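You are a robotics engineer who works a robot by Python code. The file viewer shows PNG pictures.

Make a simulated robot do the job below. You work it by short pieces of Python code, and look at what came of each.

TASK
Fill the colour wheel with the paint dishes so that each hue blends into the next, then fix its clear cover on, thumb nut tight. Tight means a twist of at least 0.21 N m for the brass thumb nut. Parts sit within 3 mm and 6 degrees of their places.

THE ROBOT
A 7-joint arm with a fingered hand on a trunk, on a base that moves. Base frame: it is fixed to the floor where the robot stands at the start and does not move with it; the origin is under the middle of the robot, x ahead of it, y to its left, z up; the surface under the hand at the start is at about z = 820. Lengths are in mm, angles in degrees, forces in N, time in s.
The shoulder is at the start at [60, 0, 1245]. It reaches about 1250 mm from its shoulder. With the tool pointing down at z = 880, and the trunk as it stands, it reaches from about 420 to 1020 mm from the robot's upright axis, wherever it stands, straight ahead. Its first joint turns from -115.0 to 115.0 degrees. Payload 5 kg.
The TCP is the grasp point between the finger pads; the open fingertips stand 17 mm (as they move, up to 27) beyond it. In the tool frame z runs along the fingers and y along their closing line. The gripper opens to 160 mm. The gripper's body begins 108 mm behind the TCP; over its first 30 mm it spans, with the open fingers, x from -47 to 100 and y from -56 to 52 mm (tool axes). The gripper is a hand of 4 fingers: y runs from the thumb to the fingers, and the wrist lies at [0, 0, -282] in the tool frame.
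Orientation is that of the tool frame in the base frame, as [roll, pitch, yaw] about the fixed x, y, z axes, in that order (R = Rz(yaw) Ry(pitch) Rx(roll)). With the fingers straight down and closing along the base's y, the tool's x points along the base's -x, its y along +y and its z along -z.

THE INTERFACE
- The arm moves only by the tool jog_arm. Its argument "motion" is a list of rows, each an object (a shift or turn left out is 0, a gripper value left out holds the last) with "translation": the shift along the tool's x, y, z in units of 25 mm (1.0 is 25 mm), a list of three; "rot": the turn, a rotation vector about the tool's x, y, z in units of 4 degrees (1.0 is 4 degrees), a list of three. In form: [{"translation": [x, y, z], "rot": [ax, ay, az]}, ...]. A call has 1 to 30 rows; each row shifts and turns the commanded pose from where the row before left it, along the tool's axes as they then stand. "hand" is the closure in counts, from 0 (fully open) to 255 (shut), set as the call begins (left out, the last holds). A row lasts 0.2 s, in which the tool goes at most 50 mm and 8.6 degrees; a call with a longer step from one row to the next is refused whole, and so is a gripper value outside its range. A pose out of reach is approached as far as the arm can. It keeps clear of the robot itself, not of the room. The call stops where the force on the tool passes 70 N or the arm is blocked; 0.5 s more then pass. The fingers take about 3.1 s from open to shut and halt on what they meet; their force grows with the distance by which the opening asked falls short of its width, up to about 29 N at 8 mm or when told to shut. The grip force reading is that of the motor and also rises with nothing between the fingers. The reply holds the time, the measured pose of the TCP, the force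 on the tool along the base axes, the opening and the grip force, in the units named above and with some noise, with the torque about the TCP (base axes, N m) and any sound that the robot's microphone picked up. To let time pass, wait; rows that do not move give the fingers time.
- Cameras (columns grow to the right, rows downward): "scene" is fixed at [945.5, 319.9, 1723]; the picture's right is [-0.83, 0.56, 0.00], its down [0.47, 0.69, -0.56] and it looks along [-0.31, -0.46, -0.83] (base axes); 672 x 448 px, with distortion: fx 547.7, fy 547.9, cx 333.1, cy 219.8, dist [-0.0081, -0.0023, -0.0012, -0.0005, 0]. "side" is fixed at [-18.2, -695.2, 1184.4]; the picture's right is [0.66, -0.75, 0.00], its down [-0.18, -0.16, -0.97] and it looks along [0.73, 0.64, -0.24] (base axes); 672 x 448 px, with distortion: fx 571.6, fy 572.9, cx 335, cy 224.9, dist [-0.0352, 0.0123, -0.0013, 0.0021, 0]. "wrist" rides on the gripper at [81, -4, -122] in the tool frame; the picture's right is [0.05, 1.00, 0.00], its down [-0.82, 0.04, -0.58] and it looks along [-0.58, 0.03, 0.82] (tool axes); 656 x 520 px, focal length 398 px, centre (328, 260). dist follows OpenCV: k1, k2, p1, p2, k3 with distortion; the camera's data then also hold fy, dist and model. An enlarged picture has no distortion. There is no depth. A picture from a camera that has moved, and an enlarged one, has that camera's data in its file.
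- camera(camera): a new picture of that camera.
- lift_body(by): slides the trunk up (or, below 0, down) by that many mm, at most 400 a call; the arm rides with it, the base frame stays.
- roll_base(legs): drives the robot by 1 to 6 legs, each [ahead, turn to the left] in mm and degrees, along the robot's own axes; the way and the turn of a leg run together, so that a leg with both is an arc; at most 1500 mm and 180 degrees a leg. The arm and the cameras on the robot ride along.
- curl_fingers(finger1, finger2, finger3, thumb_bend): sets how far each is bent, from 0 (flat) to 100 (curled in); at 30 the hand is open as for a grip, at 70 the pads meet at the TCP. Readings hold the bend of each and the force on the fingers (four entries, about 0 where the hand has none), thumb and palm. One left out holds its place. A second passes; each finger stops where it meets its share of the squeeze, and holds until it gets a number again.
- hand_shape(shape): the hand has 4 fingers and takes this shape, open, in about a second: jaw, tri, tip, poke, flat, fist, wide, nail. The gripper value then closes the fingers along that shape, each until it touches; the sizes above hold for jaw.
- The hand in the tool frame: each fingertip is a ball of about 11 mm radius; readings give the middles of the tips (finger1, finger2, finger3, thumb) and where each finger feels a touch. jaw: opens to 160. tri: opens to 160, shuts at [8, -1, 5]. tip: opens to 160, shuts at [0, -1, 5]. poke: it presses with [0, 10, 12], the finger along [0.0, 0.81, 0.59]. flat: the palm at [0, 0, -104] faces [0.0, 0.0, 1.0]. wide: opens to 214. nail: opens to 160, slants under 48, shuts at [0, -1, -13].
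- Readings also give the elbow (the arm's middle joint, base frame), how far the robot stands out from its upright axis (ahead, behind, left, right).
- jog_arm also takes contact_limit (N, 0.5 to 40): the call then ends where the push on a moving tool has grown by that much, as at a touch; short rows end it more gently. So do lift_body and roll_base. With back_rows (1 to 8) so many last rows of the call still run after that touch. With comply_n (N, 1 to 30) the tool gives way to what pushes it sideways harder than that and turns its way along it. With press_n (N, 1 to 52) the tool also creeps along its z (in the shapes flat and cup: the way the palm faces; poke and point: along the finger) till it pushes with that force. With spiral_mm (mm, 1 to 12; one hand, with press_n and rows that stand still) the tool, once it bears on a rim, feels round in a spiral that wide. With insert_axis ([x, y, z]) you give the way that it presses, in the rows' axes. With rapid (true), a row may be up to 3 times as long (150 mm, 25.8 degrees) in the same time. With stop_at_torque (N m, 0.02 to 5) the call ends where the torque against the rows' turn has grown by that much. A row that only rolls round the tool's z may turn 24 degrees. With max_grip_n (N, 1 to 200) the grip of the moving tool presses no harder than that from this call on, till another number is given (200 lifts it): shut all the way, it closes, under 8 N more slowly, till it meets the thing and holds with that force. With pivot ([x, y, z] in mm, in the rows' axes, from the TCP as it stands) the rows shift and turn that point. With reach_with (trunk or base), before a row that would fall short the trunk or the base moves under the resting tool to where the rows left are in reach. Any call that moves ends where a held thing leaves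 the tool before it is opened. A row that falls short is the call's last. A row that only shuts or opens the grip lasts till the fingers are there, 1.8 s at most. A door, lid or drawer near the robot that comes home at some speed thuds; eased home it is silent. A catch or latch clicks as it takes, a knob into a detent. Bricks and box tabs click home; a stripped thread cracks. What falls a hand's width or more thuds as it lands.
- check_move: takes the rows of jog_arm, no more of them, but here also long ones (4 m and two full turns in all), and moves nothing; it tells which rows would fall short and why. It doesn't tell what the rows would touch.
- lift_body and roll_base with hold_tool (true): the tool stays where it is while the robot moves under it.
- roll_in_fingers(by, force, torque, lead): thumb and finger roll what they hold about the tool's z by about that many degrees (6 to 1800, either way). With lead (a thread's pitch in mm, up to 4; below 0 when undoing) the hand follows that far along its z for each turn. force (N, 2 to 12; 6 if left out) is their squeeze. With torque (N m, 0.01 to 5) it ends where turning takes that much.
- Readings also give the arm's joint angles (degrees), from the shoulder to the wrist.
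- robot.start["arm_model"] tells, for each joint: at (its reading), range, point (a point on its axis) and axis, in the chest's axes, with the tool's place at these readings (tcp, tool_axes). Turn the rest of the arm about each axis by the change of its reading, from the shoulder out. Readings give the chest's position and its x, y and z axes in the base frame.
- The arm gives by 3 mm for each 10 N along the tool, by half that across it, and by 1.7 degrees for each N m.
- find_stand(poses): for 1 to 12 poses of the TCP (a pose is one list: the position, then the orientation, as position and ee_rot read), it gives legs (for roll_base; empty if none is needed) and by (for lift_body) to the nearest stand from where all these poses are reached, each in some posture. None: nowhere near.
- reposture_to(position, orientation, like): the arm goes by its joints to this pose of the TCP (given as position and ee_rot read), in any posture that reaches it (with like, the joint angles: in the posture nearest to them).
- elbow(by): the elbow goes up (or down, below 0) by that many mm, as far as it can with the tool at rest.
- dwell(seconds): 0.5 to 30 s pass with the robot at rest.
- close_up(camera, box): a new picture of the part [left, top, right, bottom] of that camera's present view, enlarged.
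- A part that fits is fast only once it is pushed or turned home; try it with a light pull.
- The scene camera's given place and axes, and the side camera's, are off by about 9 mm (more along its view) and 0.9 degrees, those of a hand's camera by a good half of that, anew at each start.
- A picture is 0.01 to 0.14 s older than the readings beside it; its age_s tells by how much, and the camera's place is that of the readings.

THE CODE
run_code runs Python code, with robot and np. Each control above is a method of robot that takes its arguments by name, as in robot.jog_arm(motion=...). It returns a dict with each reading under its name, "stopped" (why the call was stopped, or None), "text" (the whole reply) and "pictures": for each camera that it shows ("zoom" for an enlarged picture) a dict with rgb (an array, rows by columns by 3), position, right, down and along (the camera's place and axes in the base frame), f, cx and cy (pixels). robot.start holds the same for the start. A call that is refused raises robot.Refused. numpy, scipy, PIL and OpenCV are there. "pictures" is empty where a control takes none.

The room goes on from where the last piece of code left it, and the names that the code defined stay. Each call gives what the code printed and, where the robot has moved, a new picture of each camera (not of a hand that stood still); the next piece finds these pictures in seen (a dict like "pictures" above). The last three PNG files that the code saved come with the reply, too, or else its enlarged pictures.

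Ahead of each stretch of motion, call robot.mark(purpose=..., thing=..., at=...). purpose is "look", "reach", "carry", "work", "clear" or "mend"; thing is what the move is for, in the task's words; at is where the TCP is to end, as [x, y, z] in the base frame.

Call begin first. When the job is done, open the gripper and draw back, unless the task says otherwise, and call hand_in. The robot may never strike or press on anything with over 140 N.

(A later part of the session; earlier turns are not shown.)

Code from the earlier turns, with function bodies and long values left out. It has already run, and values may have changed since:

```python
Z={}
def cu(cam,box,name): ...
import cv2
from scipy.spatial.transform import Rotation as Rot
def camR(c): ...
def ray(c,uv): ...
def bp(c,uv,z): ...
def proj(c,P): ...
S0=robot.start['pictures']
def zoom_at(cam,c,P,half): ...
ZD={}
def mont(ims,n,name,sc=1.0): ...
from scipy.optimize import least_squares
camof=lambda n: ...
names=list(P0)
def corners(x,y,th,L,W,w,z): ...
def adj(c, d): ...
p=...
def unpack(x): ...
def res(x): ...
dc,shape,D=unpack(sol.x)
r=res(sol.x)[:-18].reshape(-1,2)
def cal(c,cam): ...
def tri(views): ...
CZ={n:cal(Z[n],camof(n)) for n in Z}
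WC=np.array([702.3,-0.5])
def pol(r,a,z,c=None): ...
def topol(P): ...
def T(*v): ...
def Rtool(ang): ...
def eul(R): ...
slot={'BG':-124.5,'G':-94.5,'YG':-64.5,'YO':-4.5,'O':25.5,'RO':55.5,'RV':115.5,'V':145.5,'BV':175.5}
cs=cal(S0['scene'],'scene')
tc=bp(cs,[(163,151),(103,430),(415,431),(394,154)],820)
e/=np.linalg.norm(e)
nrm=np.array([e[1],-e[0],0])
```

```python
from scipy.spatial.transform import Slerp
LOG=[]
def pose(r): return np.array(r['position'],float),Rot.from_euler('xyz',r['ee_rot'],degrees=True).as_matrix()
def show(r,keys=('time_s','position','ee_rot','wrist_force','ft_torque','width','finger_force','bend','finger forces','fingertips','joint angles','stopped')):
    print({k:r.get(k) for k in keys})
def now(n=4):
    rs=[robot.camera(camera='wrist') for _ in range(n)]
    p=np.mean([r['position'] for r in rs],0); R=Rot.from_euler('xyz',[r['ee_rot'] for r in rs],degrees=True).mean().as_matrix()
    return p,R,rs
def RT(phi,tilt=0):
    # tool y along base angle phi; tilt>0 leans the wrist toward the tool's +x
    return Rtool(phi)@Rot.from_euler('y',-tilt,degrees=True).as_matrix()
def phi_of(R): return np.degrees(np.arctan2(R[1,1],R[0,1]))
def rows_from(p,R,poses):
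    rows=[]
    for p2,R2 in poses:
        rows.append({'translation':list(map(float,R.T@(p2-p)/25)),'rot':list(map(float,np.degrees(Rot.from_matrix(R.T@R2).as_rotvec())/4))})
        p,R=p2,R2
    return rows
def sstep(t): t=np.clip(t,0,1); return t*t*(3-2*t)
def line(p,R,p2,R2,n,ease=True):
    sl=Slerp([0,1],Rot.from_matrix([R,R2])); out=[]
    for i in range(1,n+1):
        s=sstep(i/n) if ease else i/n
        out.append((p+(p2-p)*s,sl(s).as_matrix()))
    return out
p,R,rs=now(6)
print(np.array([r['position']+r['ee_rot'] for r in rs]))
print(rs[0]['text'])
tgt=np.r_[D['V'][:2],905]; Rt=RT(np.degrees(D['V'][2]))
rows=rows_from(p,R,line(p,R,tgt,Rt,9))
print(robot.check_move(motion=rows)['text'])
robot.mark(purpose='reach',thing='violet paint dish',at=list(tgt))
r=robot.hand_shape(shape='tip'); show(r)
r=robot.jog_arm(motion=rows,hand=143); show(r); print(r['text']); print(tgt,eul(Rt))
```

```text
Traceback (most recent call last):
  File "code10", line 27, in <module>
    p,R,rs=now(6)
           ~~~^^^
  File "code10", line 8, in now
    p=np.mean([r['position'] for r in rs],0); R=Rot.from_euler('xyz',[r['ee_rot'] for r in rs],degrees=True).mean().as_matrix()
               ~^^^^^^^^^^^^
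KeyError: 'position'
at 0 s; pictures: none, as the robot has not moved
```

```python
for i in range(4):
    r=robot.camera(camera='wrist'); print(r.keys(), r['text']); c=r['pictures']['wrist']; print({a:b for a,b in c.items() if a!='rgb'})
np.set_printoptions(precision=4)
print(S0['wrist']['right'],S0['wrist']['along'])
```

```text
dict_keys(['stopped', 'text', 'taken', 'pictures']) taken
{'position': array([ 604.5, -177.4, 1202.9]), 'right': array([-0.05,  1.  ,  0.  ]), 'down': array([0.81, 0.04, 0.58]), 'along': array([ 0.58,  0.03, -0.82]), 'f': 397.8, 'cx': 328.0, 'cy': 260.0, 'age_s': 0.049}
dict_keys(['stopped', 'text', 'taken', 'pictures']) taken
{'position': array([ 604.5, -177.4, 1202.9]), 'right': array([-0.05,  1.  ,  0.  ]), 'down': array([0.81, 0.04, 0.58]), 'along': array([ 0.58,  0.03, -0.82]), 'f': 397.8, 'cx': 328.0, 'cy': 260.0, 'age_s': 0.049}
dict_keys(['stopped', 'text', 'taken', 'pictures']) taken
{'position': array([ 604.5, -177.4, 1202.9]), 'right': array([-0.05,  1.  ,  0.  ]), 'down': array([0.81, 0.04, 0.58]), 'along': array([ 0.58,  0.03, -0.82]), 'f': 397.8, 'cx': 328.0, 'cy': 260.0, 'age_s': 0.049}
dict_keys(['stopped', 'text', 'taken', 'pictures']) taken
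{'position': array([ 604.5, -177.4, 1202.9]), 'right': array([-0.05,  1.  ,  0.  ]), 'down': array([0.81, 0.04, 0.58]), 'along': array([ 0.58,  0.03, -0.82]), 'f': 397.8, 'cx': 328.0, 'cy': 260.0, 'age_s': 0.049}
[-0.0518  0.9987  0.0013] [ 0.5775  0.0311 -0.8158]
at 0 s; pictures: none, as the robot has not moved
```

```python
np.set_printoptions(precision=2)
last=robot.start
def jog(poses,frm=None,**kw):
    global last
    p,R=pose(last) if frm is None else frm
    r=robot.jog_arm(motion=rows_from(p,R,poses),**kw); last=r; LOG.append((poses[-1],r)); 
    pm,Rm=pose(r)
    print('t',r['time_s'],'pos',pm,'err',pm-poses[-1][0],'roterr',np.degrees(Rot.from_matrix(Rm@poses[-1][1].T).as_rotvec()),'F',r['wrist_force'],'w',r['width'],'gf',r['finger_force'],'stop',r['stopped'])
    return r
p,R=pose(last)
tgt=np.r_[D['V'][:2],905]; Rt=RT(np.degrees(D['V'][2]))
ps=line(p,R,tgt,Rt,9)
print(robot.check_move(motion=rows_from(p,R,ps))['text'])
robot.mark(purpose='reach',thing='violet paint dish',at=list(tgt))
r=robot.hand_shape(shape='tip'); show(r); last=r
r=jog(ps,hand=143); print(r['text'])
```

```text
every row is in reach
fingertips at the last pose, as now bent (base frame): [[583.0, -160.0, 897.0], [609.0, -145.0, 897.0], [635.0, -130.0, 897.0], [699.0, -303.0, 900.0]]
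{'time_s': 0.9, 'position': [684.9, -174.6, 1079.9], 'ee_rot': [179.9, 0.0, 180.0], 'wrist_force': [0.8, -0.5, 0.3], 'ft_torque': [-0.03, 0.05, -0.03], 'width': 160.2, 'finger_force': 0.2, 'bend': [3.0, 30.0, 3.0, 25.0], 'finger forces': [0.1, 0.0, 0.0, 0.1, 0.0, 0.1], 'fingertips': [[30.0, 122.7, -14.4], [-0.2, 90.3, 7.3], [-29.9, 122.4, -14.1], [-0.3, -92.6, 4.3]], 'joint angles': [31.5, 31.9, 20.9, 104.2, -14.9, 46.6, -93.2], 'stopped': None}
t 3.2 pos [ 653.  -224.   905.3] err [-0.77 -0.33  0.3 ] roterr [-0.22 -0.01 -0.14] F [0.6, 0.6, 0.4] w 68.0 gf 0.1 stop None
time_s: 3.2
position: [653.0, -224.0, 905.3]
ee_rot: [-179.8, -0.1, -150.4]
wrist_force: [0.6, 0.6, 0.4]
ft_torque: [-0.01, -0.03, -0.01]
width: 68.0
finger_force: 0.1
shape: tip
bend: [2.0, 54.0, 2.0, 52.0]
finger forces: [0.0, 0.0, 0.1, 0.0, 0.1, 0.0]
fingertips: [[30.4, 124.3, -13.2], [0.6, 42.8, 5.8], [-30.2, 124.5, -14.1], [-0.2, -48.0, 4.7]]
joint angles: [36.5, 46.1, 20.6, 108.0, -29.8, 31.0, -115.4]
elbow: [382.4, -218.6, 1561.5]
joints allow a turn about the tool's z of: [360.0, -80.0]
trunk travel left (down, up): [-600.0, 390.0]
robot x, y, heading: [2.2, -1.5, 0.0]
stands out: [711.0, 310.0, 350.0, 350.0]
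chest position: [-0.5, -0.1, 1244.6]
chest axes: [[1.0, 0.0, -0.0001], [0.0, 1.0, 0.0001], [0.0001, -0.0001, 1.0]]
at 3 s; pictures: scene, wrist, side
```

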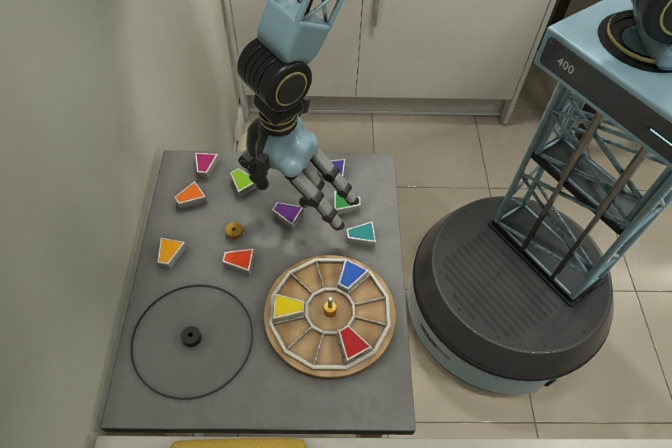

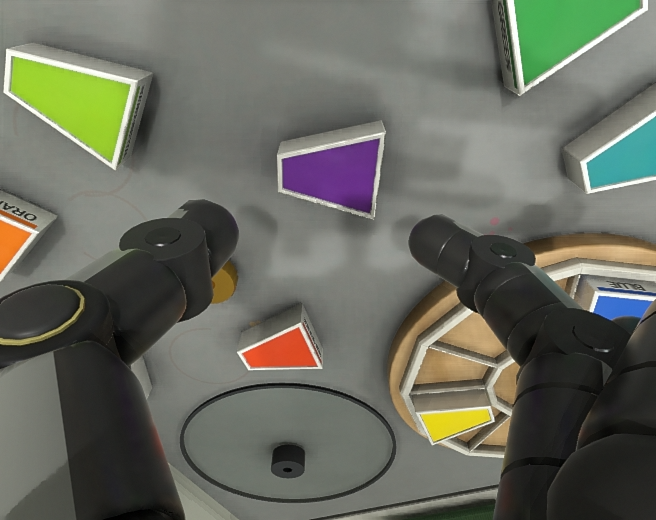

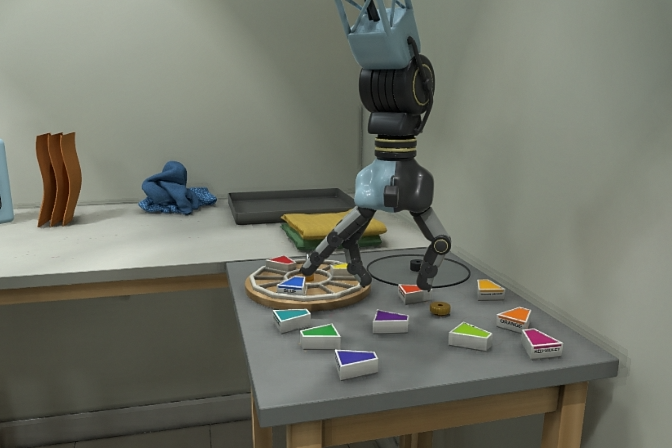

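```python
Z['d_hand']=robot.close_up(camera='side',box=[270,150,500,345])['pictures']['zoom']
Z['d_hand2']=robot.close_up(camera='side',box=[330,205,470,300])['pictures']['zoom']
Z['w1_V']=robot.close_up(camera='wrist',box=[170,80,490,330])['pictures']['zoom']
W1=seen['wrist']
p,R=pose(last)
for c in (S0['wrist'],):
    p0,R0=pose(robot.start); print(R0.T@(c['position']-p0), camR(c)@R0)
print(R.T@(W1['position']-p), camR(W1)@R)
print(proj(cal(W1,'wrist'),corners(*D['V'],*shape[:4])))
print(Z['d_hand']['f'],Z['d_hand2']['f'])
```

```text
[  80.4    -2.59 -123.  ] [[ 0.05  1.    0.  ]
 [-0.81  0.04 -0.58]
 [-0.58  0.03  0.82]]
[  80.46   -3.61 -121.85] [[ 0.05  1.   -0.  ]
 [-0.81  0.04 -0.58]
 [-0.58  0.03  0.81]]
[[375.4  219.96]
 [387.2  133.13]
 [278.29 155.91]
 [279.13 192.5 ]]
1312.0 2696.3
at 3 s; pictures: 073_zoom.png, 074_zoom.png, 075_zoom.png
```

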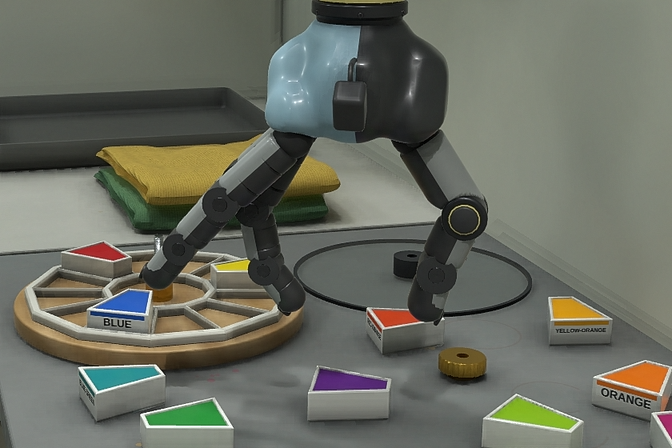

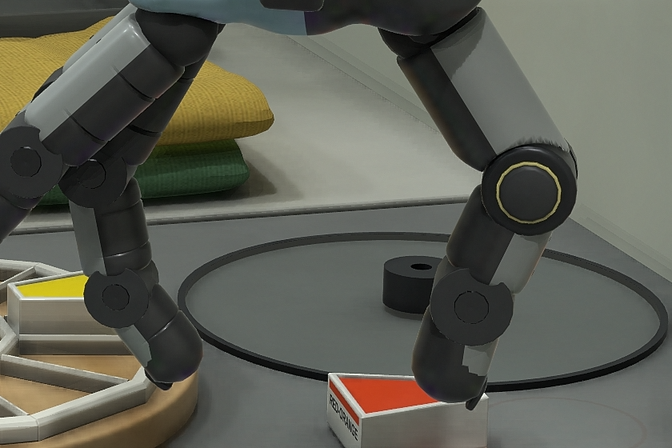

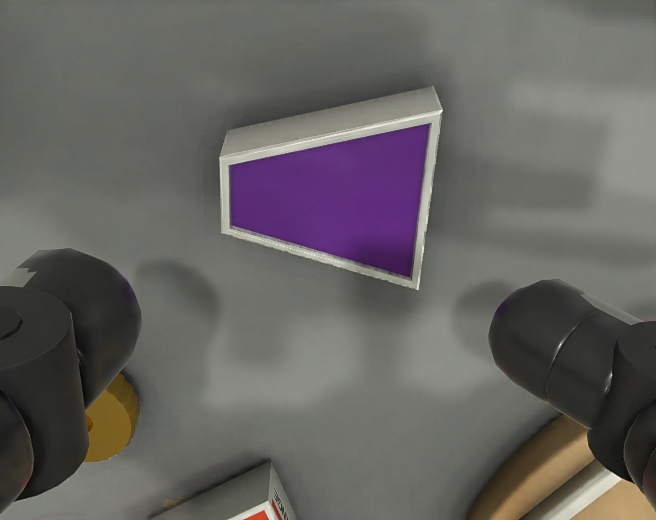

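```python
from scipy.ndimage import map_coordinates, gaussian_filter
# ---- edge based measurement ----
def poly_local(L,W,w,off=0): return np.array([[L/2+off,-W/2],[L/2+off,W/2],[-L/2+off,w/2],[-L/2+off,-w/2]])
def inset(poly,t):
    n=len(poly); out=[]; Ls=[]
    for i in range(n):
        a,b=poly[i],poly[(i+1)%n]; d=(b-a)/np.linalg.norm(b-a); nn=np.array([d[1],-d[0]]); Ls.append((nn,nn@a-t))
    for i in range(n):
        (n1,c1),(n2,c2)=Ls[i-1],Ls[i]; out.append(np.linalg.solve([n1,n2],[c1,c2]))
    return np.array(out)
def Rz(a): return np.array([[np.cos(a),-np.sin(a),0],[np.sin(a),np.cos(a),0],[0,0,1]])
def seg_set(poly,org,Rm,campos,z_out,z_in):
    # boundary segments of a sunk surface: z_out where the camera is outside that edge, else z_in (None: skip)
    cl=Rm.T@(campos-org); out={}
    for i in range(len(poly)):
        a,b=poly[i],poly[(i+1)%len(poly)]; d=b-a; nn=np.array([d[1],-d[0]])
        z=z_out if nn@(cl[:2]-a)>0 else z_in
        if z is not None: out[i]=(org+Rm@np.r_[a,z],org+Rm@np.r_[b,z])
    return out
def chroma(rgb):
    f=rgb.astype(float); return f-f.mean(2,keepdims=True), f
def find_edge(pic,c,A,B,search_mm=2.0,kind='paint',n=14,ref=None):
    img=pic['rgb'].astype(float); H,W=img.shape[:2]
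    ts=np.linspace(.12,.88,n); P=A+(B-A)*ts[:,None]
    if np.any((P-c['position'])@c['along']<20): return None
    uv=proj(c,P); d=uv[-1]-uv[0]; d/=np.linalg.norm(d); nn=np.array([-d[1],d[0]])  # outward for ccw polygon seen from above
    sc=c['f']/((P.mean(0)-c['position'])@c['along']); s=max(3,search_mm*sc)
    o=np.arange(-s-3,s+3.01,.5); pts=[]
    for q in uv:
        g=q[None,None]+o[:,None,None]*nn+np.arange(-2,3)[None,:,None]*d*min(1.5,sc*.3)
        if g[...,0].min()<1 or g[...,0].max()>W-2 or g[...,1].min()<1 or g[...,1].max()>H-2: continue
        pr=np.stack([map_coordinates(img[...,k],[g[...,1]-.5,g[...,0]-.5],order=1).mean(1) for k in range(3)],1)
        ch=pr-pr.mean(1,keepdims=True)
        v=ch[:4].mean(0); m=np.linalg.norm(v)
        if kind=='paint':
            if m<30: continue
            if ref is not None and v@ref/m<.93: continue
            t=ch@v/m/m
        else:
            t=(pr[:,0]-pr[:,2])/(pr[:,0]+pr[:,2]+1)
            if t[:4].mean()<.2 or t[:4].mean()>.45 or pr[:4,0].mean()<60: continue
            lo=t[4:].min()
            if lo>t[:4].mean()-.08: continue
            t=(t-lo)/(t[:4].mean()-lo)
        j=np.argmax(t<.5)
        if j<3 or j>len(o)-5: continue
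        if pr[j+3:j+6].mean()<(70 if kind=='paint' else 45): continue
        x=o[j-1]+.5*(t[j-1]-.5)/(t[j-1]-t[j]); pts.append(q+x*nn)
    if len(pts)<6: return None
    pts=np.array(pts); a=(pts-uv[0])@d; b=(pts-uv[0])@nn; keep=np.ones(len(a),bool)
    for _ in range(3):
        co=np.polyfit(a[keep],b[keep],1); e=np.abs(b-np.polyval(co,a)); keep=e<max(.6,2.5*np.median(e))
    if keep.sum()<6 or np.std((b-np.polyval(co,a))[keep])>max(.6,.15*sc): return None
    aa=np.percentile(a[keep],[15,85])
    return uv[0]+aa[:,None]*d+np.polyval(co,aa)[:,None]*nn, sc
def eres(c,A,B,pts):
    u=proj(c,[A,B]); d=u[1]-u[0]; d/=np.linalg.norm(d); return (pts-u[0])@np.array([-d[1],d[0]])
G={'scene':dc['scene'].copy(),'side':dc['side'].copy(),'wrist':dc['wrist'].copy(),
   'paint':np.array([47.0,41.0,16.0,1.5]),'zt':np.array([841.7]),'zw':np.array([858.0]),
   'wheel':np.array([702.3,-.5,np.radians(-154.5),836.1]),'pocket':np.array([44.0,98.0,1.2])}
for k in names: G[k]=D[k].copy()
inwheel={'B','Y','R'}
def pocket_poly(g):
    ri,ro,h=g['pocket']; t=np.tan(np.radians(15)); hh=h/np.cos(np.radians(15))
    return np.array([[ro,-(ro*t-hh)],[ro,ro*t-hh],[ri,ri*t-hh],[ri,-(ri*t-hh)]])
def segs(g,obj,campos):
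    if isinstance(obj,int):
        x,y,a,z=g['wheel']; return seg_set(pocket_poly(g),np.array([x,y,z]),Rz(a+obj*np.pi/6),campos,None,0)
    x,y,a=g[obj]; z=g['zw'][0] if (obj in('B','Y','R') or obj.endswith('_w')) else g['zt'][0]
    return seg_set(poly_local(*g['paint'][:3]),np.array([x,y,z]),Rz(a),campos,0,-g['paint'][3])
PICS=[]   # (pic,cam,posekey,objects)
def addpic(pic,cam,key,objs): PICS.append((pic,cam,key,list(objs)))
def camG(g,pic,cam,key):
    c=adj(pic,g[cam])
    if cam=='wrist' and ('pose',key) in g: c=adj(c,g['pose',key])
    return c
def measure(g,pics,search=2.0):
    O=[]
    for pic,cam,key,objs in pics:
        c=camG(g,pic,cam,key)
        for obj in objs:
            for i,(A,B) in segs(g,obj,c['position']).items():
                f=find_edge(pic,c,A,B,search,'floor' if isinstance(obj,int) else 'paint')
                if f is not None: O.append((pic,cam,key,obj,i,f[0],f[1]))
    return O
def solve(g,O,free,prior={},verbose=True):
    sz=[len(g[k]) for k in free]; x0=np.concatenate([g[k] for k in free])
    def up(x):
        h=dict(g); j=0
        for k,s in zip(free,sz): h[k]=x[j:j+s]; j+=s
        return h
    def f(x):
        h=up(x); cc={}; ss={}; r=[]
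        for pic,cam,key,obj,i,pts,sc in O:
            if id(pic) not in cc: cc[id(pic)]=camG(h,pic,cam,key)
            c=cc[id(pic)]
            if (id(pic),obj) not in ss: ss[id(pic),obj]=segs(h,obj,c['position'])
            s=ss[id(pic),obj].get(i)
            r+=[0,0] if s is None else list(eres(c,*s,pts)/np.hypot(.35,.1*sc))
        for k,(m,s) in prior.items():
            if k in free: r+=list((h[k]-m)/s)
        return np.array(r)
    s=least_squares(f,x0,loss='soft_l1',x_scale='jac',max_nfev=25)
    r=f(s.x)[:2*len(O)]
    if verbose: print('n',len(O),'rms',np.sqrt(np.mean(r**2)).round(2),'med',np.median(abs(r)).round(2))
    return up(s.x)
for (k,cam),pic in ZD.items(): addpic(pic,cam,0,[k])
for n in ('s_wheel','w_wheel','d_wheel'): addpic(Z[n],camof(n),0,range(12))
addpic(Z['w1_V'],'wrist',1,['V'])
cW=cal(W1,'wrist')
for k in ('YG','RO','G','BG','Y'):
    addpic(zoom_at('wrist',cW,np.r_[D[k][:2],845],100),'wrist',1,[k])
addpic(zoom_at('wrist',cW,np.r_[pol(60,-80,836)],110),'wrist',1,range(12))
addpic(zoom_at('scene',cs,np.r_[D['V'][:2],842],54),'scene',1,['V'])
PR={'scene':(np.zeros(6),np.array([5,5,8,.55,.55,.55])),'side':(np.zeros(6),np.array([5,5,8,.55,.55,.55])),'wrist':(np.zeros(6),.55*np.array([5,5,8,.55,.55,.55]))}
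for key in (0,1): G['pose',key]=np.zeros(6); PR['pose',key]=(np.zeros(6),np.array([.4,.4,.4,.05,.05,.05]))
import time; t=time.time()
for it in range(2):
    O=measure(G,PICS,2.0)
    G=solve(G,O,list(G),PR)
print(time.time()-t)
for k,v in G.items(): print(k,v, np.degrees(v[2]).round(2) if k in names or k=='wheel' else '')
from collections import Counter; print(Counter((o[1],o[2],o[3] if not isinstance(o[3],int) else 'p') for o in O))
```

```text
n 199 rms 1.72 med 0.42
n 197 rms 1.07 med 0.42
69.62569570541382
scene [ 7.94  7.15 -4.38  0.13  1.11 -0.34] 
side [-2.58 -0.35 -5.36  0.16  0.35 -0.02] 
wrist [-1.71 -0.24 -0.69  0.17  0.23  0.07] 
paint [47.3  41.64 16.27  1.13] 
zt [837.16] 
zw [853.39] 
wheel [702.39   1.59  -2.7  831.65] -154.71
pocket [43.92 99.19  0.65] 
RV [ 731.53 -422.58   -2.23] -127.69
YG [ 687.43 -343.76    1.64] 93.98
O [ 795.78 -365.74   -3.14] -179.9
YO [ 886.37 -266.99   -2.37] -135.76
RO [ 785.9  -182.02    2.43] 139.5
V [ 653.94 -223.31    2.09] 119.77
BV [ 515.32 -266.56    2.44] 139.7
G [ 539.11 -176.13   -0.61] -34.74
BG [ 561.5  -100.1     2.64] 151.29
B [638.28 -28.92  -2.7 ] -154.66
Y [761.54 -38.89  -0.6 ] -34.64
R [708.61  72.85   1.49] 85.35
('pose', 0) [ 0.02 -0.06  0.16 -0.04 -0.01 -0.02] 
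('pose', 1) [-0.05  0.06 -0.16  0.05  0.02  0.02] 
Counter({('scene', 0, 'p'): 18, ('wrist', 0, 'p'): 14, ('side', 0, 'p'): 8, ('scene', 0, 'RV'): 4, ('side', 0, 'RV'): 4, ('wrist', 0, 'RV'): 4, ('scene', 0, 'YG'): 4, ('side', 0, 'YG'): 4, ('wrist', 0, 'YG'): 4, ('scene', 0, 'O'): 4, ('side', 0, 'O'): 4, ('wrist', 0, 'O'): 4, ('scene', 0, 'YO'): 4, ('side', 0, 'YO'): 4, ('wrist', 0, 'YO'): 4, ('scene', 0, 'RO'): 4, ('side', 0, 'RO'): 4, ('wrist', 0, 'RO'): 4, ('side', 0, 'V'): 4, ('wrist', 0, 'V'): 4, ('side', 0, 'BV'): 4, ('scene', 0, 'G'): 4, ('side', 0, 'G'): 4, ('scene', 0, 'BG'): 4, ('side', 0, 'BG'): 4, ('scene', 0, 'B'): 4, ('side', 0, 'B'): 4, ('wrist', 0, 'B'): 4, ('scene', 0, 'Y'): 4, ('side', 0, 'Y'): 4, ('wrist', 0, 'Y'): 4, ('scene', 0, 'R'): 4, ('side', 0, 'R'): 4, ('wrist', 1, 'V'): 4, ('wrist', 1, 'YG'): 4, ('wrist', 1, 'RO'): 4, ('wrist', 1, 'Y'): 4, ('wrist', 1, 'p'): 4, ('scene', 1, 'V'): 4, ('scene', 0, 'V'): 3, ('wrist', 0, 'R'): 3, ('wrist', 1, 'BG'): 3, ('scene', 0, 'BV'): 2, ('wrist', 1, 'G'): 2})
at 3 s; pictures: 080_zoom.png, 081_zoom.png, 082_zoom.png
```

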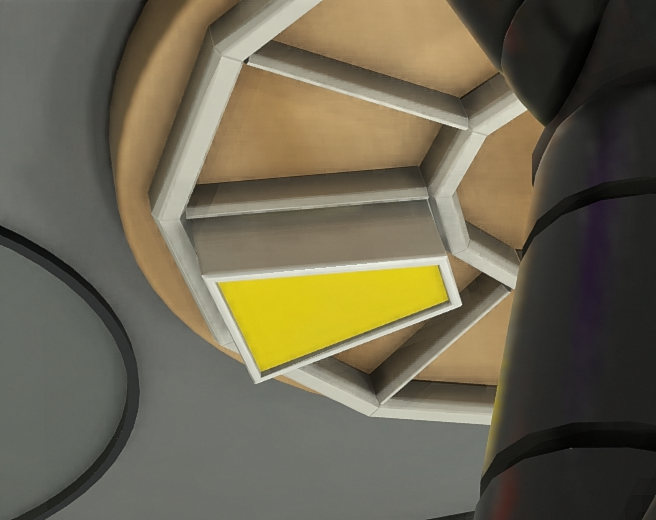

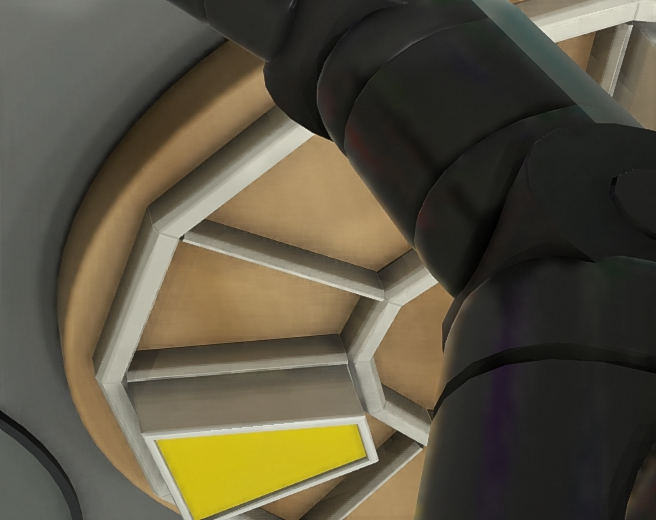

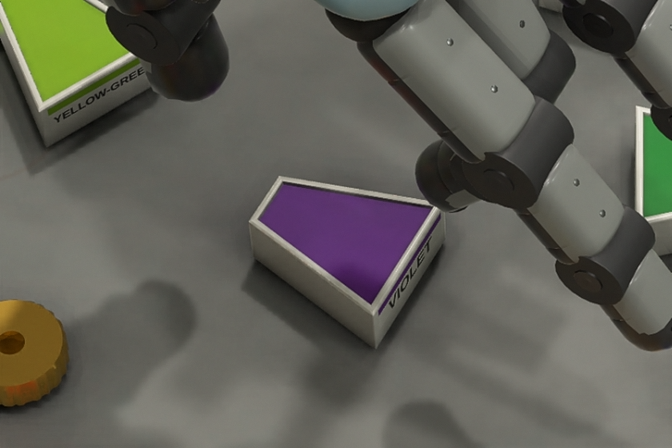

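```python
def sil(pic,c0,r0,a0,a1,n=16,s=9):
    img=pic['rgb'].astype(float).mean(2); out=[]
    for a in np.radians(np.linspace(a0,a1,n)):
        d=np.array([np.cos(a),np.sin(a)]); o=np.arange(r0-s,r0+s,.5); g=np.array(c0)+o[:,None]*d
        pr=gaussian_filter(map_coordinates(img,[g[:,1]-.5,g[:,0]-.5],order=1),1.5); j=np.argmax(np.gradient(pr)); out.append(g[j])
    return np.array(out)
Z['s1_V']=PICS[-1][0]
SIL=[('w1_V','wrist',3,sil(Z['w1_V'],(80,312),61,-80,40)),('w1_V','wrist',1,sil(Z['w1_V'],(545,333),55,130,250)),
     ('d_hand2','side',3,sil(Z['d_hand2'],(447,367),35,85,185)),('d_hand2','side',1,sil(Z['d_hand2'],(171,350),32,-30,60)),
     ('s1_V','scene',3,sil(Z['s1_V'],(190,62),39,0,150)),('s1_V','scene',1,sil(Z['s1_V'],(450,175),35,130,240))]
ims=[]
for n in ('w1_V','d_hand2','s1_V'):
    im=Z[n]['rgb'].copy()
    for m,cam,f,pts in SIL:
        if m==n:
            for q in pts: cv2.circle(im,tuple(int(v) for v in q),2,(255,0,0),-1)
    ims.append(im)
mont(ims,3,'a.png',.7)
p1,R1=pose(last)
def cone(c,pts):
    r=ray(c,pts); r/=np.linalg.norm(r,axis=1)[:,None]; v=np.linalg.lstsq(r,np.ones(len(r)),rcond=None)[0]; return v/np.linalg.norm(v),np.arccos(1/np.linalg.norm(v))
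for f in (3,1):
    vs=[(camG(G,Z[n],cam,1),pts) for n,cam,ff,pts in SIL if ff==f]
    def rs(x):
        o=[]
        for c,pts in vs:
            r=ray(c,pts); r/=np.linalg.norm(r,axis=1)[:,None]; o+=list(np.linalg.norm(np.cross(r,x[:3]-c['position']),axis=1)-x[3])
        return np.array(o)
    s=least_squares(rs,np.r_[p1+R1@last['fingertips'][f],11],loss='soft_l1',f_scale=.2)
    print(f,R1.T@(s.x[:3]-p1),s.x[3],last['fingertips'][f],np.round([np.sqrt(np.mean(e**2)) for e in s.fun.reshape(3,-1)],2))
```

```text
3 [ -1.94 -47.89   9.02] 12.712714515270685 [-0.2, -48.0, 4.7] [0.12 0.77 0.18]
1 [-2.43 42.8  11.11] 10.467917729695372 [0.6, 42.8, 5.8] [0.15 0.63 0.58]
at 3 s; pictures: a.png
```

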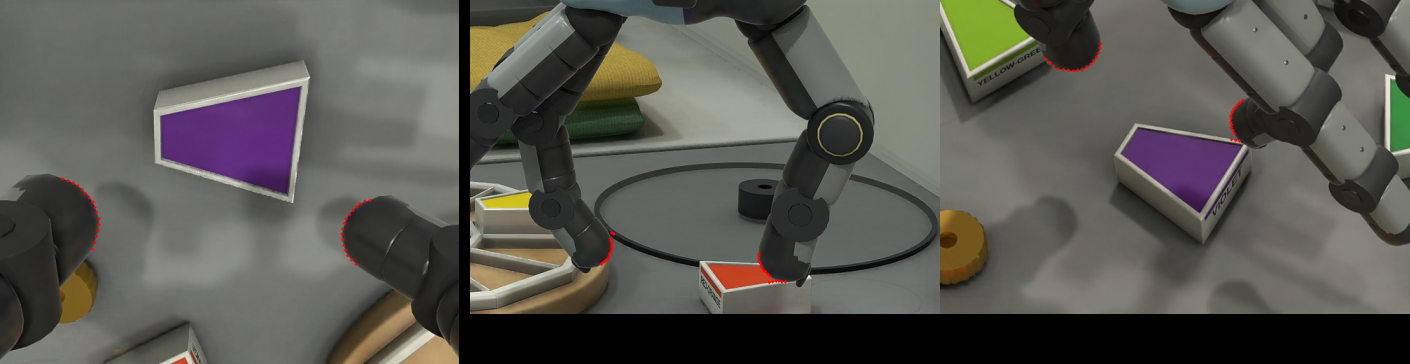

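```python
def camR(c): return np.array([c['right'],c['down'],c['along']],float)
def adj(c,d):
    R=camR(c); c2=dict(c); c2['position']=np.array(c['position'])+np.array(d[:3])@R
    R2=cv2.Rodrigues(np.radians(np.array(d[3:6],float)))[0].T@R
    c2['right'],c2['down'],c2['along']=R2
    return c2
tips1={3:np.array([0,-48.0,4.7]),1:np.array([0,42.8,5.8])}
G['tipT']=np.r_[tips1[3],12.5]; G['tipF']=np.r_[tips1[1],11]
PR['tipT']=(np.r_[tips1[3],12],np.array([.3,.5,.5,1.])); PR['tipF']=(np.r_[tips1[1],11],np.array([.3,.5,.5,1.]))
PR['zt']=(np.array([842.]),np.array([1.5]))
SILR=[(n,cam,f,ray(Z[n],pts)@camR(Z[n]).T) for n,cam,f,pts in SIL]
def extra(h):
    o=[]
    for n,cam,f,q in SILR:
        c=camG(h,Z[n],cam,1); t=h['tipT' if f==3 else 'tipF']; r=q@camR(c); r/=np.linalg.norm(r,axis=1)[:,None]
        o+=list((np.linalg.norm(np.cross(r,p1+R1@t[:3]-c['position']),axis=1)-t[3])/.6)
    return o
def solve(g,O,free,prior={},verbose=True,ex=None):
    sz=[len(g[k]) for k in free]; x0=np.concatenate([g[k] for k in free])
    def up(x):
        h=dict(g); j=0
        for k,s in zip(free,sz): h[k]=x[j:j+s]; j+=s
        return h
    def part(h,OO):
        cc={}; ss={}; r=[]
        for pic,cam,key,obj,i,pts,sc in OO:
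            if id(pic) not in cc: cc[id(pic)]=camG(h,pic,cam,key)
            c=cc[id(pic)]
            if (id(pic),obj) not in ss: ss[id(pic),obj]=segs(h,obj,c['position'])
            s=ss[id(pic),obj].get(i)
            r+=[0,0] if s is None else list(eres(c,*s,pts)/np.hypot(.35,.1*sc))
        return np.array(r)
    def rest(h):
        r=[]
        for k,(m,s) in prior.items():
            if k in free: r+=list((h[k]-m)/s)
        if ex: r+=ex(h)
        return np.array(r)
    def dep(k,o):
        pic,cam,key,obj=o[:4]; isp=isinstance(obj,int)
        if k==cam or (cam=='wrist' and k==('pose',key)) or k==obj: return True
        if k in('wheel','pocket'): return isp
        if k in('paint','zt','zw'): return not isp
        return False
    idx={k:[j for j,o in enumerate(O) if dep(k,o)] for k in free}
    def f(x): h=up(x); return np.r_[part(h,O),rest(h)]
    def jac(x):
        f0=f(x); J=np.zeros((len(f0),len(x))); j=0; n=2*len(O)
        for k,s in zip(free,sz):
            OO=[O[i] for i in idx[k]]; rows=np.array([[2*i,2*i+1] for i in idx[k]],int).ravel()
            for m in range(s):
                x2=x.copy(); x2[j]+=1e-4; h=up(x2)
                if len(rows): J[rows,j]=(part(h,OO)-f0[rows])/1e-4
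                J[n:,j]=(rest(h)-f0[n:])/1e-4; j+=1
        return J
    s=least_squares(f,x0,jac=jac,loss='soft_l1',x_scale='jac',max_nfev=25,ftol=1e-5)
    r=f(s.x)[:2*len(O)]
    if verbose: print('n',len(O),'rms',np.sqrt(np.mean(r**2)).round(2),'med',np.median(abs(r)).round(2))
    return up(s.x)
t=time.time()
O=measure(G,PICS,1.5); G=solve(G,O,list(G),PR,ex=extra); print(time.time()-t)
def pg():
    for k,v in G.items(): print(k,v, np.degrees(v[2]).round(2) if (k in names or k=='wheel' or str(k).endswith('_w')) else '')
pg()
c=camG(G,Z['d_hand2'],'side',1)
def bpt(c,uv,x):
    r=ray(c,uv)[0]@R1; o=R1.T@(c['position']-p1); return o+r*(x-o[0])/r[0]
for nm,uv,x in (('T distal',(472,307),12),('T distal edge',(513,307),12),('T mid',(528,190),15),('T mid edge',(575,190),15),('T link edge',(527,282),0),('T link edge2',(548,240),0),('T nail',(472,408),0),('T base',(430,25),0),
   ('F distal',(118,296),11),('F distal edge',(83,296),11),('F link edge',(80,265),0),('F link edge2',(71,215),0),('F mid',(92,177),12),('F nail',(162,388),0)):
    print(nm,bpt(c,uv,x))
```

```text
n 198 rms 1.04 med 0.42
12.903599739074707
scene [10.05  2.81 -6.23  0.13  1.03 -0.45] 
side [-0.74 -4.32 -7.95  0.16  0.22 -0.05] 
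wrist [-2.37  0.83 -5.41  0.17  0.29 -0.04] 
paint [47.27 41.61 16.26  1.13] 
zt [841.9] 
zw [858.12] 
wheel [700.18   0.36  -2.7  836.41] -154.56
pocket [43.81 99.08  0.67] 
RV [ 730.31 -423.41   -2.23] -127.56
YG [ 686.05 -344.75    1.64] 94.1
O [ 794.38 -366.46   -3.14] -179.76
YO [ 884.66 -267.57   -2.37] -135.61
RO [ 784.06 -182.92    2.44] 139.64
V [ 652.31 -224.48    2.09] 119.87
BV [ 513.92 -268.03    2.44] 139.84
G [ 537.48 -177.61   -0.6 ] -34.62
BG [ 559.68 -101.61    2.64] 151.41
B [636.21 -30.29  -2.7 ] -154.54
Y [759.39 -39.97  -0.6 ] -34.49
R [706.23  71.55   1.49] 85.48
('pose', 0) [-0.46 -0.02  0.21 -0.04 -0.01 -0.02] 
('pose', 1) [ 0.35  0.03 -0.26  0.05  0.02  0.02] 
tipT [  0.02 -47.99   4.52  12.55] 
tipF [-0.13 42.82  6.08 10.78] 
T distal [ 12.   -53.98 -18.65]
T distal edge [ 12.   -66.53 -19.47]
T mid [ 15.   -69.56 -58.22]
T mid edge [ 15.   -83.63 -59.  ]
T link edge [ -0.   -70.32 -24.07]
T link edge2 [  0.   -76.19 -38.19]
T nail [  0.   -54.86  19.03]
T base [   0.    -37.35 -105.28]
F distal [ 11.    58.04 -14.71]
F distal edge [ 11.    69.44 -13.98]
F link edge [  0.    72.49 -20.82]
F link edge2 [  0.    75.51 -37.55]
F mid [ 12.    66.5  -54.08]
F nail [ 0.   45.14 19.47]
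at 3 s; pictures: none, as the robot has not moved
```

```python
WC=np.array([700.4,.4]); WA=-154.55
slotn={'BG':1,'G':2,'YG':3,'YO':5,'O':6,'RO':7,'RV':9,'V':10,'BV':11}
slot={k:(WA+30*n+180)%360-180 for k,n in slotn.items()}
CZ={n:camG(G,Z[n],camof(n),0) for n in ('d_wheel','s_wheel','w_wheel','d_cover','s_cover','s_left','wrist0')}
STUD=tri([(CZ['d_wheel'],(327,103)),(CZ['s_wheel'],(337,175)),(CZ['w_wheel'],(407,307))])[0]
KNOB=tri([(CZ['d_cover'],(326,131.5)),(CZ['s_cover'],(329,205)),(CZ['wrist0'],(381,302))])[0]
NUT=tri([(CZ['d_cover'],(435.5,348)),(CZ['s_left'],(412,285)),(CZ['wrist0'],(249,167))])[0]
print(STUD,KNOB,NUT)
cs=camG(G,S0['scene'],'scene',0); cd=camG(G,S0['side'],'side',0)
tc=bp(cs,[(163,151),(103,430)],820); e=tc[1]-tc[0]; e/=np.linalg.norm(e); nrm=np.array([e[1],-e[0],0]); WALL=tc[0]@nrm
DP=poly_local(51.6,47,19.6)
def hand_spheres(w):
    S=[]; h=(68-w)/2
    def cap(a,b,r,tag,n=6):
        for t in np.linspace(0,1,n): S.append((np.array(a)*(1-t)+np.array(b)*t,r,tag))
    cap([0,-48+h,4.5],[0,-54+h*.8,-19],12.5,'thumb'); cap([0,-54+h*.8,-19],[0,-69.5+h*.45,-58],13,'thumb2',10); S.append((np.array([0,-69.5+h*.45,-58]),19,'thumb3'))
    cap([0,42.8-h,6],[0,58-h*.8,-14.5],11,'fing'); cap([0,58-h*.8,-14.5],[0,66.5-h*.45,-54],11.5,'fing2',10)
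    for x in(-30,30): cap([x,124.4,-14],[x,35,-108],12.5,'ext%d'%x,16)
    for x in(-25,25):
        for y in(-32,28): cap([x,y,-128],[x,y,-160],27,'palm',3)
    cap([85,-4,-120],[85,-4,-140],20,'cam',3); cap([0,0,-180],[0,0,-300],58,'wrist',4)
    return S
def d_poly(q,poly):
    d=[];ins=True
    for i in range(len(poly)):
        a,b=poly[i],poly[(i+1)%len(poly)]; t=np.clip((q-a)@(b-a)/((b-a)@(b-a)),0,1); d.append(np.linalg.norm(q-a-t*(b-a)))
        if (b-a)[0]*(q-a)[1]-(b-a)[1]*(q-a)[0]<0: ins=False
    return 0 if ins else min(d)
def clear(p,R,w,dishes,skip=(),lim=12):
    out={}
    for c,r,tag in hand_spheres(w):
        q=p+R@c; ds={'wall':WALL-q@nrm,'table':q[2]-820}
        if q[2]<930:
            cy=lambda c,rad,z:np.hypot(max(0,np.hypot(*(q[:2]-c[:2]))-rad),max(0,q[2]-z))
            ds.update(stud=cy(STUD,4,888),hub=cy(STUD,11,858),nut=cy(NUT,17,835),knob=cy(KNOB,16,839.5),board=cy(WC,118,836),ring=cy(WC,107,844))
            for k,(x,y,a,z) in dishes.items():
                ds[k]=np.hypot(d_poly(Rz(-a)[:2,:2]@(q[:2]-[x,y]),DP),max(0,q[2]-z))
        for k,v in ds.items():
            if k in skip or (k in('table','ring','board') and tag in('thumb','fing')): continue
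            if v-r<lim and v-r<out.get(k,(99,))[0]: out[k]=(round(float(v-r),1),tag)
    return out
PINCH=np.array([0,-1.75,5.3]); DEPTH=4.5
def grasp_pose(x,y,adeg,ztop,tilt,flip=False):
    R=RT(adeg+180*flip,tilt); return np.array([x,y,ztop-DEPTH])-R@PINCH,R
def slot_pose(k): return (*pol(71.4,slot[k],0,WC)[:2],slot[k],858.1)
loose={k:(*G[k],842.) for k in slot}; full={k:(*G[k],858.) for k in 'BYR'}
allin=dict(full); allin.update({k+'_w':(*slot_pose(k)[:2],np.radians(slot[k]),858.) for k in slot})
for k in slot:
    for tilt in (-25,-20,20):
        pp=grasp_pose(*G[k][:2],np.degrees(G[k][2]),842,tilt); ps=grasp_pose(*slot_pose(k),tilt)
        print(k,tilt,'pick',clear(*pp,66,{**loose,**full},(k,)),'| place',clear(*ps,58,{**loose,**allin},(k+'_w',)))
```

```text
[700.44   0.34 888.21] [922.48 -95.98 839.11] [ 757.15 -247.57  835.1 ]
BG -25 pick {'table': (9.8, 'ext-30')} | place {'hub': (4.9, 'thumb'), 'B': (6.9, 'thumb'), 'G_w': (7.9, 'thumb'), 'stud': (6.5, 'thumb2')}
BG -20 pick {} | place {'hub': (4.8, 'thumb'), 'B': (7.2, 'thumb'), 'G_w': (7.9, 'thumb'), 'stud': (4.6, 'thumb2')}
BG 20 pick {} | place {'hub': (4.8, 'thumb'), 'B': (7.6, 'thumb'), 'G_w': (7.5, 'thumb'), 'stud': (4.5, 'thumb2')}
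G -25 pick {'table': (9.8, 'ext-30')} | place {'hub': (4.8, 'thumb'), 'BG_w': (7.2, 'thumb'), 'YG_w': (7.9, 'thumb'), 'stud': (6.5, 'thumb2'), 'V': (4.1, 'ext-30')}
G -20 pick {'V': (11.4, 'ext30')} | place {'hub': (4.8, 'thumb'), 'BG_w': (7.5, 'thumb'), 'YG_w': (7.9, 'thumb'), 'stud': (4.6, 'thumb2'), 'V': (7.1, 'ext-30')}
G 20 pick {'V': (-9.1, 'ext30')} | place {'hub': (4.8, 'thumb'), 'BG_w': (7.9, 'thumb'), 'YG_w': (7.5, 'thumb'), 'stud': (4.5, 'thumb2')}
YG -25 pick {'table': (9.8, 'ext-30')} | place {'hub': (4.8, 'thumb'), 'Y': (8.1, 'thumb'), 'G_w': (7.2, 'thumb'), 'stud': (6.4, 'thumb2'), 'RO': (5.1, 'ext-30')}
YG -20 pick {'V': (11.4, 'ext30')} | place {'hub': (4.8, 'thumb'), 'Y': (8.0, 'thumb'), 'G_w': (7.5, 'thumb'), 'stud': (4.5, 'thumb2'), 'RO': (7.9, 'ext-30')}
YG 20 pick {'V': (-9.1, 'ext30')} | place {'hub': (4.8, 'thumb'), 'Y': (7.6, 'thumb'), 'G_w': (7.9, 'thumb'), 'stud': (4.5, 'thumb2')}
YO -25 pick {'table': (9.8, 'ext-30'), 'O': (0.1, 'ext-30')} | place {'hub': (4.8, 'thumb'), 'Y': (7.3, 'thumb'), 'O_w': (7.9, 'thumb'), 'stud': (6.4, 'thumb2')}
YO -20 pick {'O': (0.2, 'ext-30'), 'wall': (0.6, 'cam')} | place {'hub': (4.8, 'thumb'), 'Y': (7.5, 'thumb'), 'O_w': (7.9, 'thumb'), 'stud': (4.5, 'thumb2')}
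YO 20 pick {'wall': (-102.6, 'wrist'), 'O': (-7.3, 'ext30')} | place {'hub': (4.8, 'thumb'), 'Y': (7.9, 'thumb'), 'O_w': (7.5, 'thumb'), 'stud': (4.6, 'thumb2')}
O -25 pick {'table': (9.8, 'ext-30'), 'YG': (-12.2, 'ext-30')} | place {'hub': (4.9, 'thumb'), 'YO_w': (7.2, 'thumb'), 'RO_w': (7.9, 'thumb'), 'stud': (6.4, 'thumb2')}
O -20 pick {'YG': (-9.1, 'ext-30')} | place {'hub': (4.8, 'thumb'), 'YO_w': (7.5, 'thumb'), 'RO_w': (7.9, 'thumb'), 'stud': (4.5, 'thumb2')}
O 20 pick {'wall': (-37.7, 'wrist'), 'YG': (11.4, 'ext-30')} | place {'hub': (4.9, 'thumb'), 'YO_w': (7.9, 'thumb'), 'RO_w': (7.5, 'thumb'), 'stud': (4.6, 'thumb2')}
RO -25 pick {'table': (9.8, 'ext-30'), 'board': (-6.2, 'ext-30'), 'ring': (-12.5, 'ext-30')} | place {'hub': (4.9, 'thumb'), 'R': (7.9, 'thumb'), 'O_w': (7.2, 'thumb'), 'stud': (6.5, 'thumb2')}
RO -20 pick {'board': (-3.1, 'ext-30'), 'ring': (-11.1, 'ext-30')} | place {'hub': (4.9, 'thumb'), 'R': (7.8, 'thumb'), 'O_w': (7.5, 'thumb'), 'stud': (4.6, 'thumb2')}
RO 20 pick {'ring': (9.4, 'ext-30'), 'board': (5.0, 'ext30')} | place {'hub': (4.9, 'thumb'), 'R': (7.4, 'thumb'), 'O_w': (7.9, 'thumb'), 'stud': (4.6, 'thumb2')}
RV -25 pick {'O': (-1.5, 'thumb'), 'table': (9.8, 'ext-30')} | place {'hub': (4.9, 'thumb'), 'R': (7.2, 'thumb'), 'V_w': (7.9, 'thumb'), 'stud': (6.5, 'thumb2')}
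RV -20 pick {'O': (-1.5, 'thumb')} | place {'hub': (4.9, 'thumb'), 'R': (7.5, 'thumb'), 'V_w': (7.9, 'thumb'), 'stud': (4.6, 'thumb2')}
RV 20 pick {'O': (-4.3, 'thumb'), 'wall': (-63.3, 'wrist')} | place {'hub': (4.9, 'thumb'), 'R': (7.9, 'thumb'), 'V_w': (7.5, 'thumb'), 'stud': (4.7, 'thumb2')}
V -25 pick {'table': (9.8, 'ext-30'), 'board': (-1.8, 'ext-30'), 'ring': (7.1, 'ext-30')} | place {'hub': (4.9, 'thumb'), 'RV_w': (7.2, 'thumb'), 'BV_w': (7.9, 'thumb'), 'stud': (6.5, 'thumb2')}
V -20 pick {'board': (0.6, 'ext-30'), 'ring': (7.7, 'ext-30'), 'BG': (11.9, 'ext30')} | place {'hub': (4.9, 'thumb'), 'RV_w': (7.5, 'thumb'), 'BV_w': (7.9, 'thumb'), 'stud': (4.7, 'thumb2')}
V 20 pick {'BG': (1.8, 'ext30')} | place {'hub': (4.9, 'thumb'), 'RV_w': (7.9, 'thumb'), 'BV_w': (7.5, 'thumb'), 'stud': (4.6, 'thumb2')}
BV -25 pick {'table': (9.8, 'ext-30')} | place {'hub': (4.9, 'thumb'), 'B': (7.7, 'thumb'), 'V_w': (7.2, 'thumb'), 'stud': (6.6, 'thumb2')}
BV -20 pick {} | place {'hub': (4.9, 'thumb'), 'B': (7.7, 'thumb'), 'V_w': (7.5, 'thumb'), 'stud': (4.7, 'thumb2')}
BV 20 pick {} | place {'hub': (4.9, 'thumb'), 'B': (7.3, 'thumb'), 'V_w': (7.9, 'thumb'), 'stud': (4.6, 'thumb2')}
at 3 s; pictures: none, as the robot has not moved
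```

```python
def grasp_pose(x,y,adeg,ztop,tilt,shift=0):
    R=RT(adeg,tilt); return np.array([x,y,ztop-DEPTH])+Rtool(adeg)[:,0]*shift*np.sign(tilt)-R@PINCH,R
for tilt in (-18,-15,-12,12,15,18):
    for sh in (0,2,3):
        pp=grasp_pose(*G['V'][:2],np.degrees(G['V'][2]),842,tilt,sh); ps=grasp_pose(*slot_pose('V'),tilt,sh)
        print(tilt,sh,clear(*pp,64,{**loose,**full},('V',),8),clear(*ps,58,{**loose,**full},(),6))
def chain(seq):
    p,R=pose(last); phi=119.6; tl=0; ps=[]; pp=p
    for q,ph,t in seq:
        n=max(1,int(np.ceil(abs(ph-phi)/90)))
        for i in range(1,n+1): ps.append((pp+(np.array(q)-pp)*i/n,RT(phi+(ph-phi)*i/n,tl+(t-tl)*i/n)))
        pp,phi,tl=np.array(q),ph,t
    return robot.check_move(motion=rows_from(p,R,ps))['text'].split('fingertips at')[0]
P=lambda k:np.r_[G[k][:2],842]; Sl=lambda k:np.r_[slot_pose(k)[:2],858]
for t in(-20,20):
    print('BV',t,chain([(P('BV'),140,t),(Sl('BV'),175.5,t)]))
    print('BG+',t,chain([(P('BG'),151,t),(Sl('BG'),235.5,t)]))
    print('BG-',t,chain([(Sl('G'),-94.5,-20),(P('BG'),-209,t),(Sl('BG'),-124.5,t)]))
print('O+',chain([(P('O'),180,-22),(Sl('O'),25.5,-22)]))
print('O-',chain([(Sl('G'),-94.5,-20),(P('O'),-180,-22),(Sl('O'),25.5,-22)]))
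print('RV+',chain([(P('RV'),232,-20),(Sl('RV'),115.5,-20)]))
print('RV-',chain([(P('RV'),-128,-20),(Sl('RV'),-244.5,-20)]))
print('YO',chain([(P('YO'),-136,-27),(Sl('YO'),-4.5,-27)]))
```

```text
-18 0 {'board': (1.6, 'ext-30')} {'hub': (4.9, 'thumb'), 'stud': (4.0, 'thumb2')}
-18 2 {'board': (0.5, 'ext-30'), 'ring': (6.2, 'ext-30')} {'hub': (5.2, 'thumb'), 'stud': (5.1, 'thumb2')}
-18 3 {'board': (-0.0, 'ext-30'), 'ring': (5.3, 'ext-30')} {'hub': (5.4, 'thumb'), 'stud': (5.8, 'thumb2')}
-15 0 {'board': (3.3, 'ext-30')} {'hub': (4.9, 'thumb'), 'stud': (3.0, 'thumb2')}
-15 2 {'board': (2.2, 'ext-30'), 'ring': (7.0, 'ext-30')} {'hub': (5.2, 'thumb'), 'stud': (4.1, 'thumb2')}
-15 3 {'board': (1.8, 'ext-30'), 'ring': (6.1, 'ext-30')} {'hub': (5.3, 'thumb'), 'stud': (4.7, 'thumb2')}
-12 0 {'board': (5.1, 'ext-30')} {'hub': (4.9, 'thumb'), 'stud': (2.2, 'thumb2')}
-12 2 {'board': (4.0, 'ext-30')} {'hub': (5.1, 'thumb'), 'stud': (3.2, 'thumb2')}
-12 3 {'board': (3.6, 'ext-30'), 'ring': (7.1, 'ext-30')} {'hub': (5.3, 'thumb'), 'stud': (3.7, 'thumb2')}
12 0 {'BG': (2.8, 'ext30')} {'hub': (4.9, 'thumb'), 'stud': (2.2, 'thumb2')}
12 2 {'BG': (4.0, 'ext30')} {'hub': (5.1, 'thumb'), 'stud': (3.1, 'thumb2')}
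12 3 {'BG': (4.6, 'ext30')} {'hub': (5.3, 'thumb'), 'stud': (3.6, 'thumb2')}
15 0 {'BG': (2.3, 'ext30')} {'hub': (4.9, 'thumb'), 'stud': (3.0, 'thumb2')}
15 2 {'BG': (3.6, 'ext30')} {'hub': (5.2, 'thumb'), 'stud': (4.1, 'thumb2')}
15 3 {'BG': (4.2, 'ext30')} {'hub': (5.3, 'thumb'), 'stud': (4.6, 'thumb2')}
18 0 {'BG': (2.0, 'ext30')} {'hub': (4.9, 'thumb'), 'stud': (3.9, 'thumb2')}
18 2 {'BG': (3.3, 'ext30')} {'hub': (5.2, 'thumb'), 'stud': (5.1, 'thumb2')}
18 3 {'BG': (3.9, 'ext30')} {'hub': (5.4, 'thumb'), 'stud': (5.7, 'thumb2')}
BV -20 every row is in reach

BG+ -20 every row is in reach

BG- -20 every row is in reach

BV 20 every row is in reach

BG+ 20 would fall short: row 2 (row 2: the arm would meet the robot's body; short by 30.0 mm and 23.0 degrees; another posture of the arm reaches the last pose; with reach_with the robot looks for a place from which the rows are in reach)

BG- 20 every row is in reach

O+ every row is in reach

O- every row is in reach

RV+ would fall short: row 2, 3 (row 2: joint 7 at its end (1 is at the shoulder); short by 49.0 mm and 25.0 degrees; another posture of the arm reaches the last pose; with reach_with the robot looks for a place from which the rows are in reach)

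RV- would fall short: row 5 (row 5: joint 7 at its end (1 is at the shoulder); short by 103.0 mm and 25.0 degrees; another posture of the arm reaches the last pose; with reach_with the robot looks for a place from which the rows are in reach)

YO every row is in reach
at 3 s; pictures: scene, wrist, side
```

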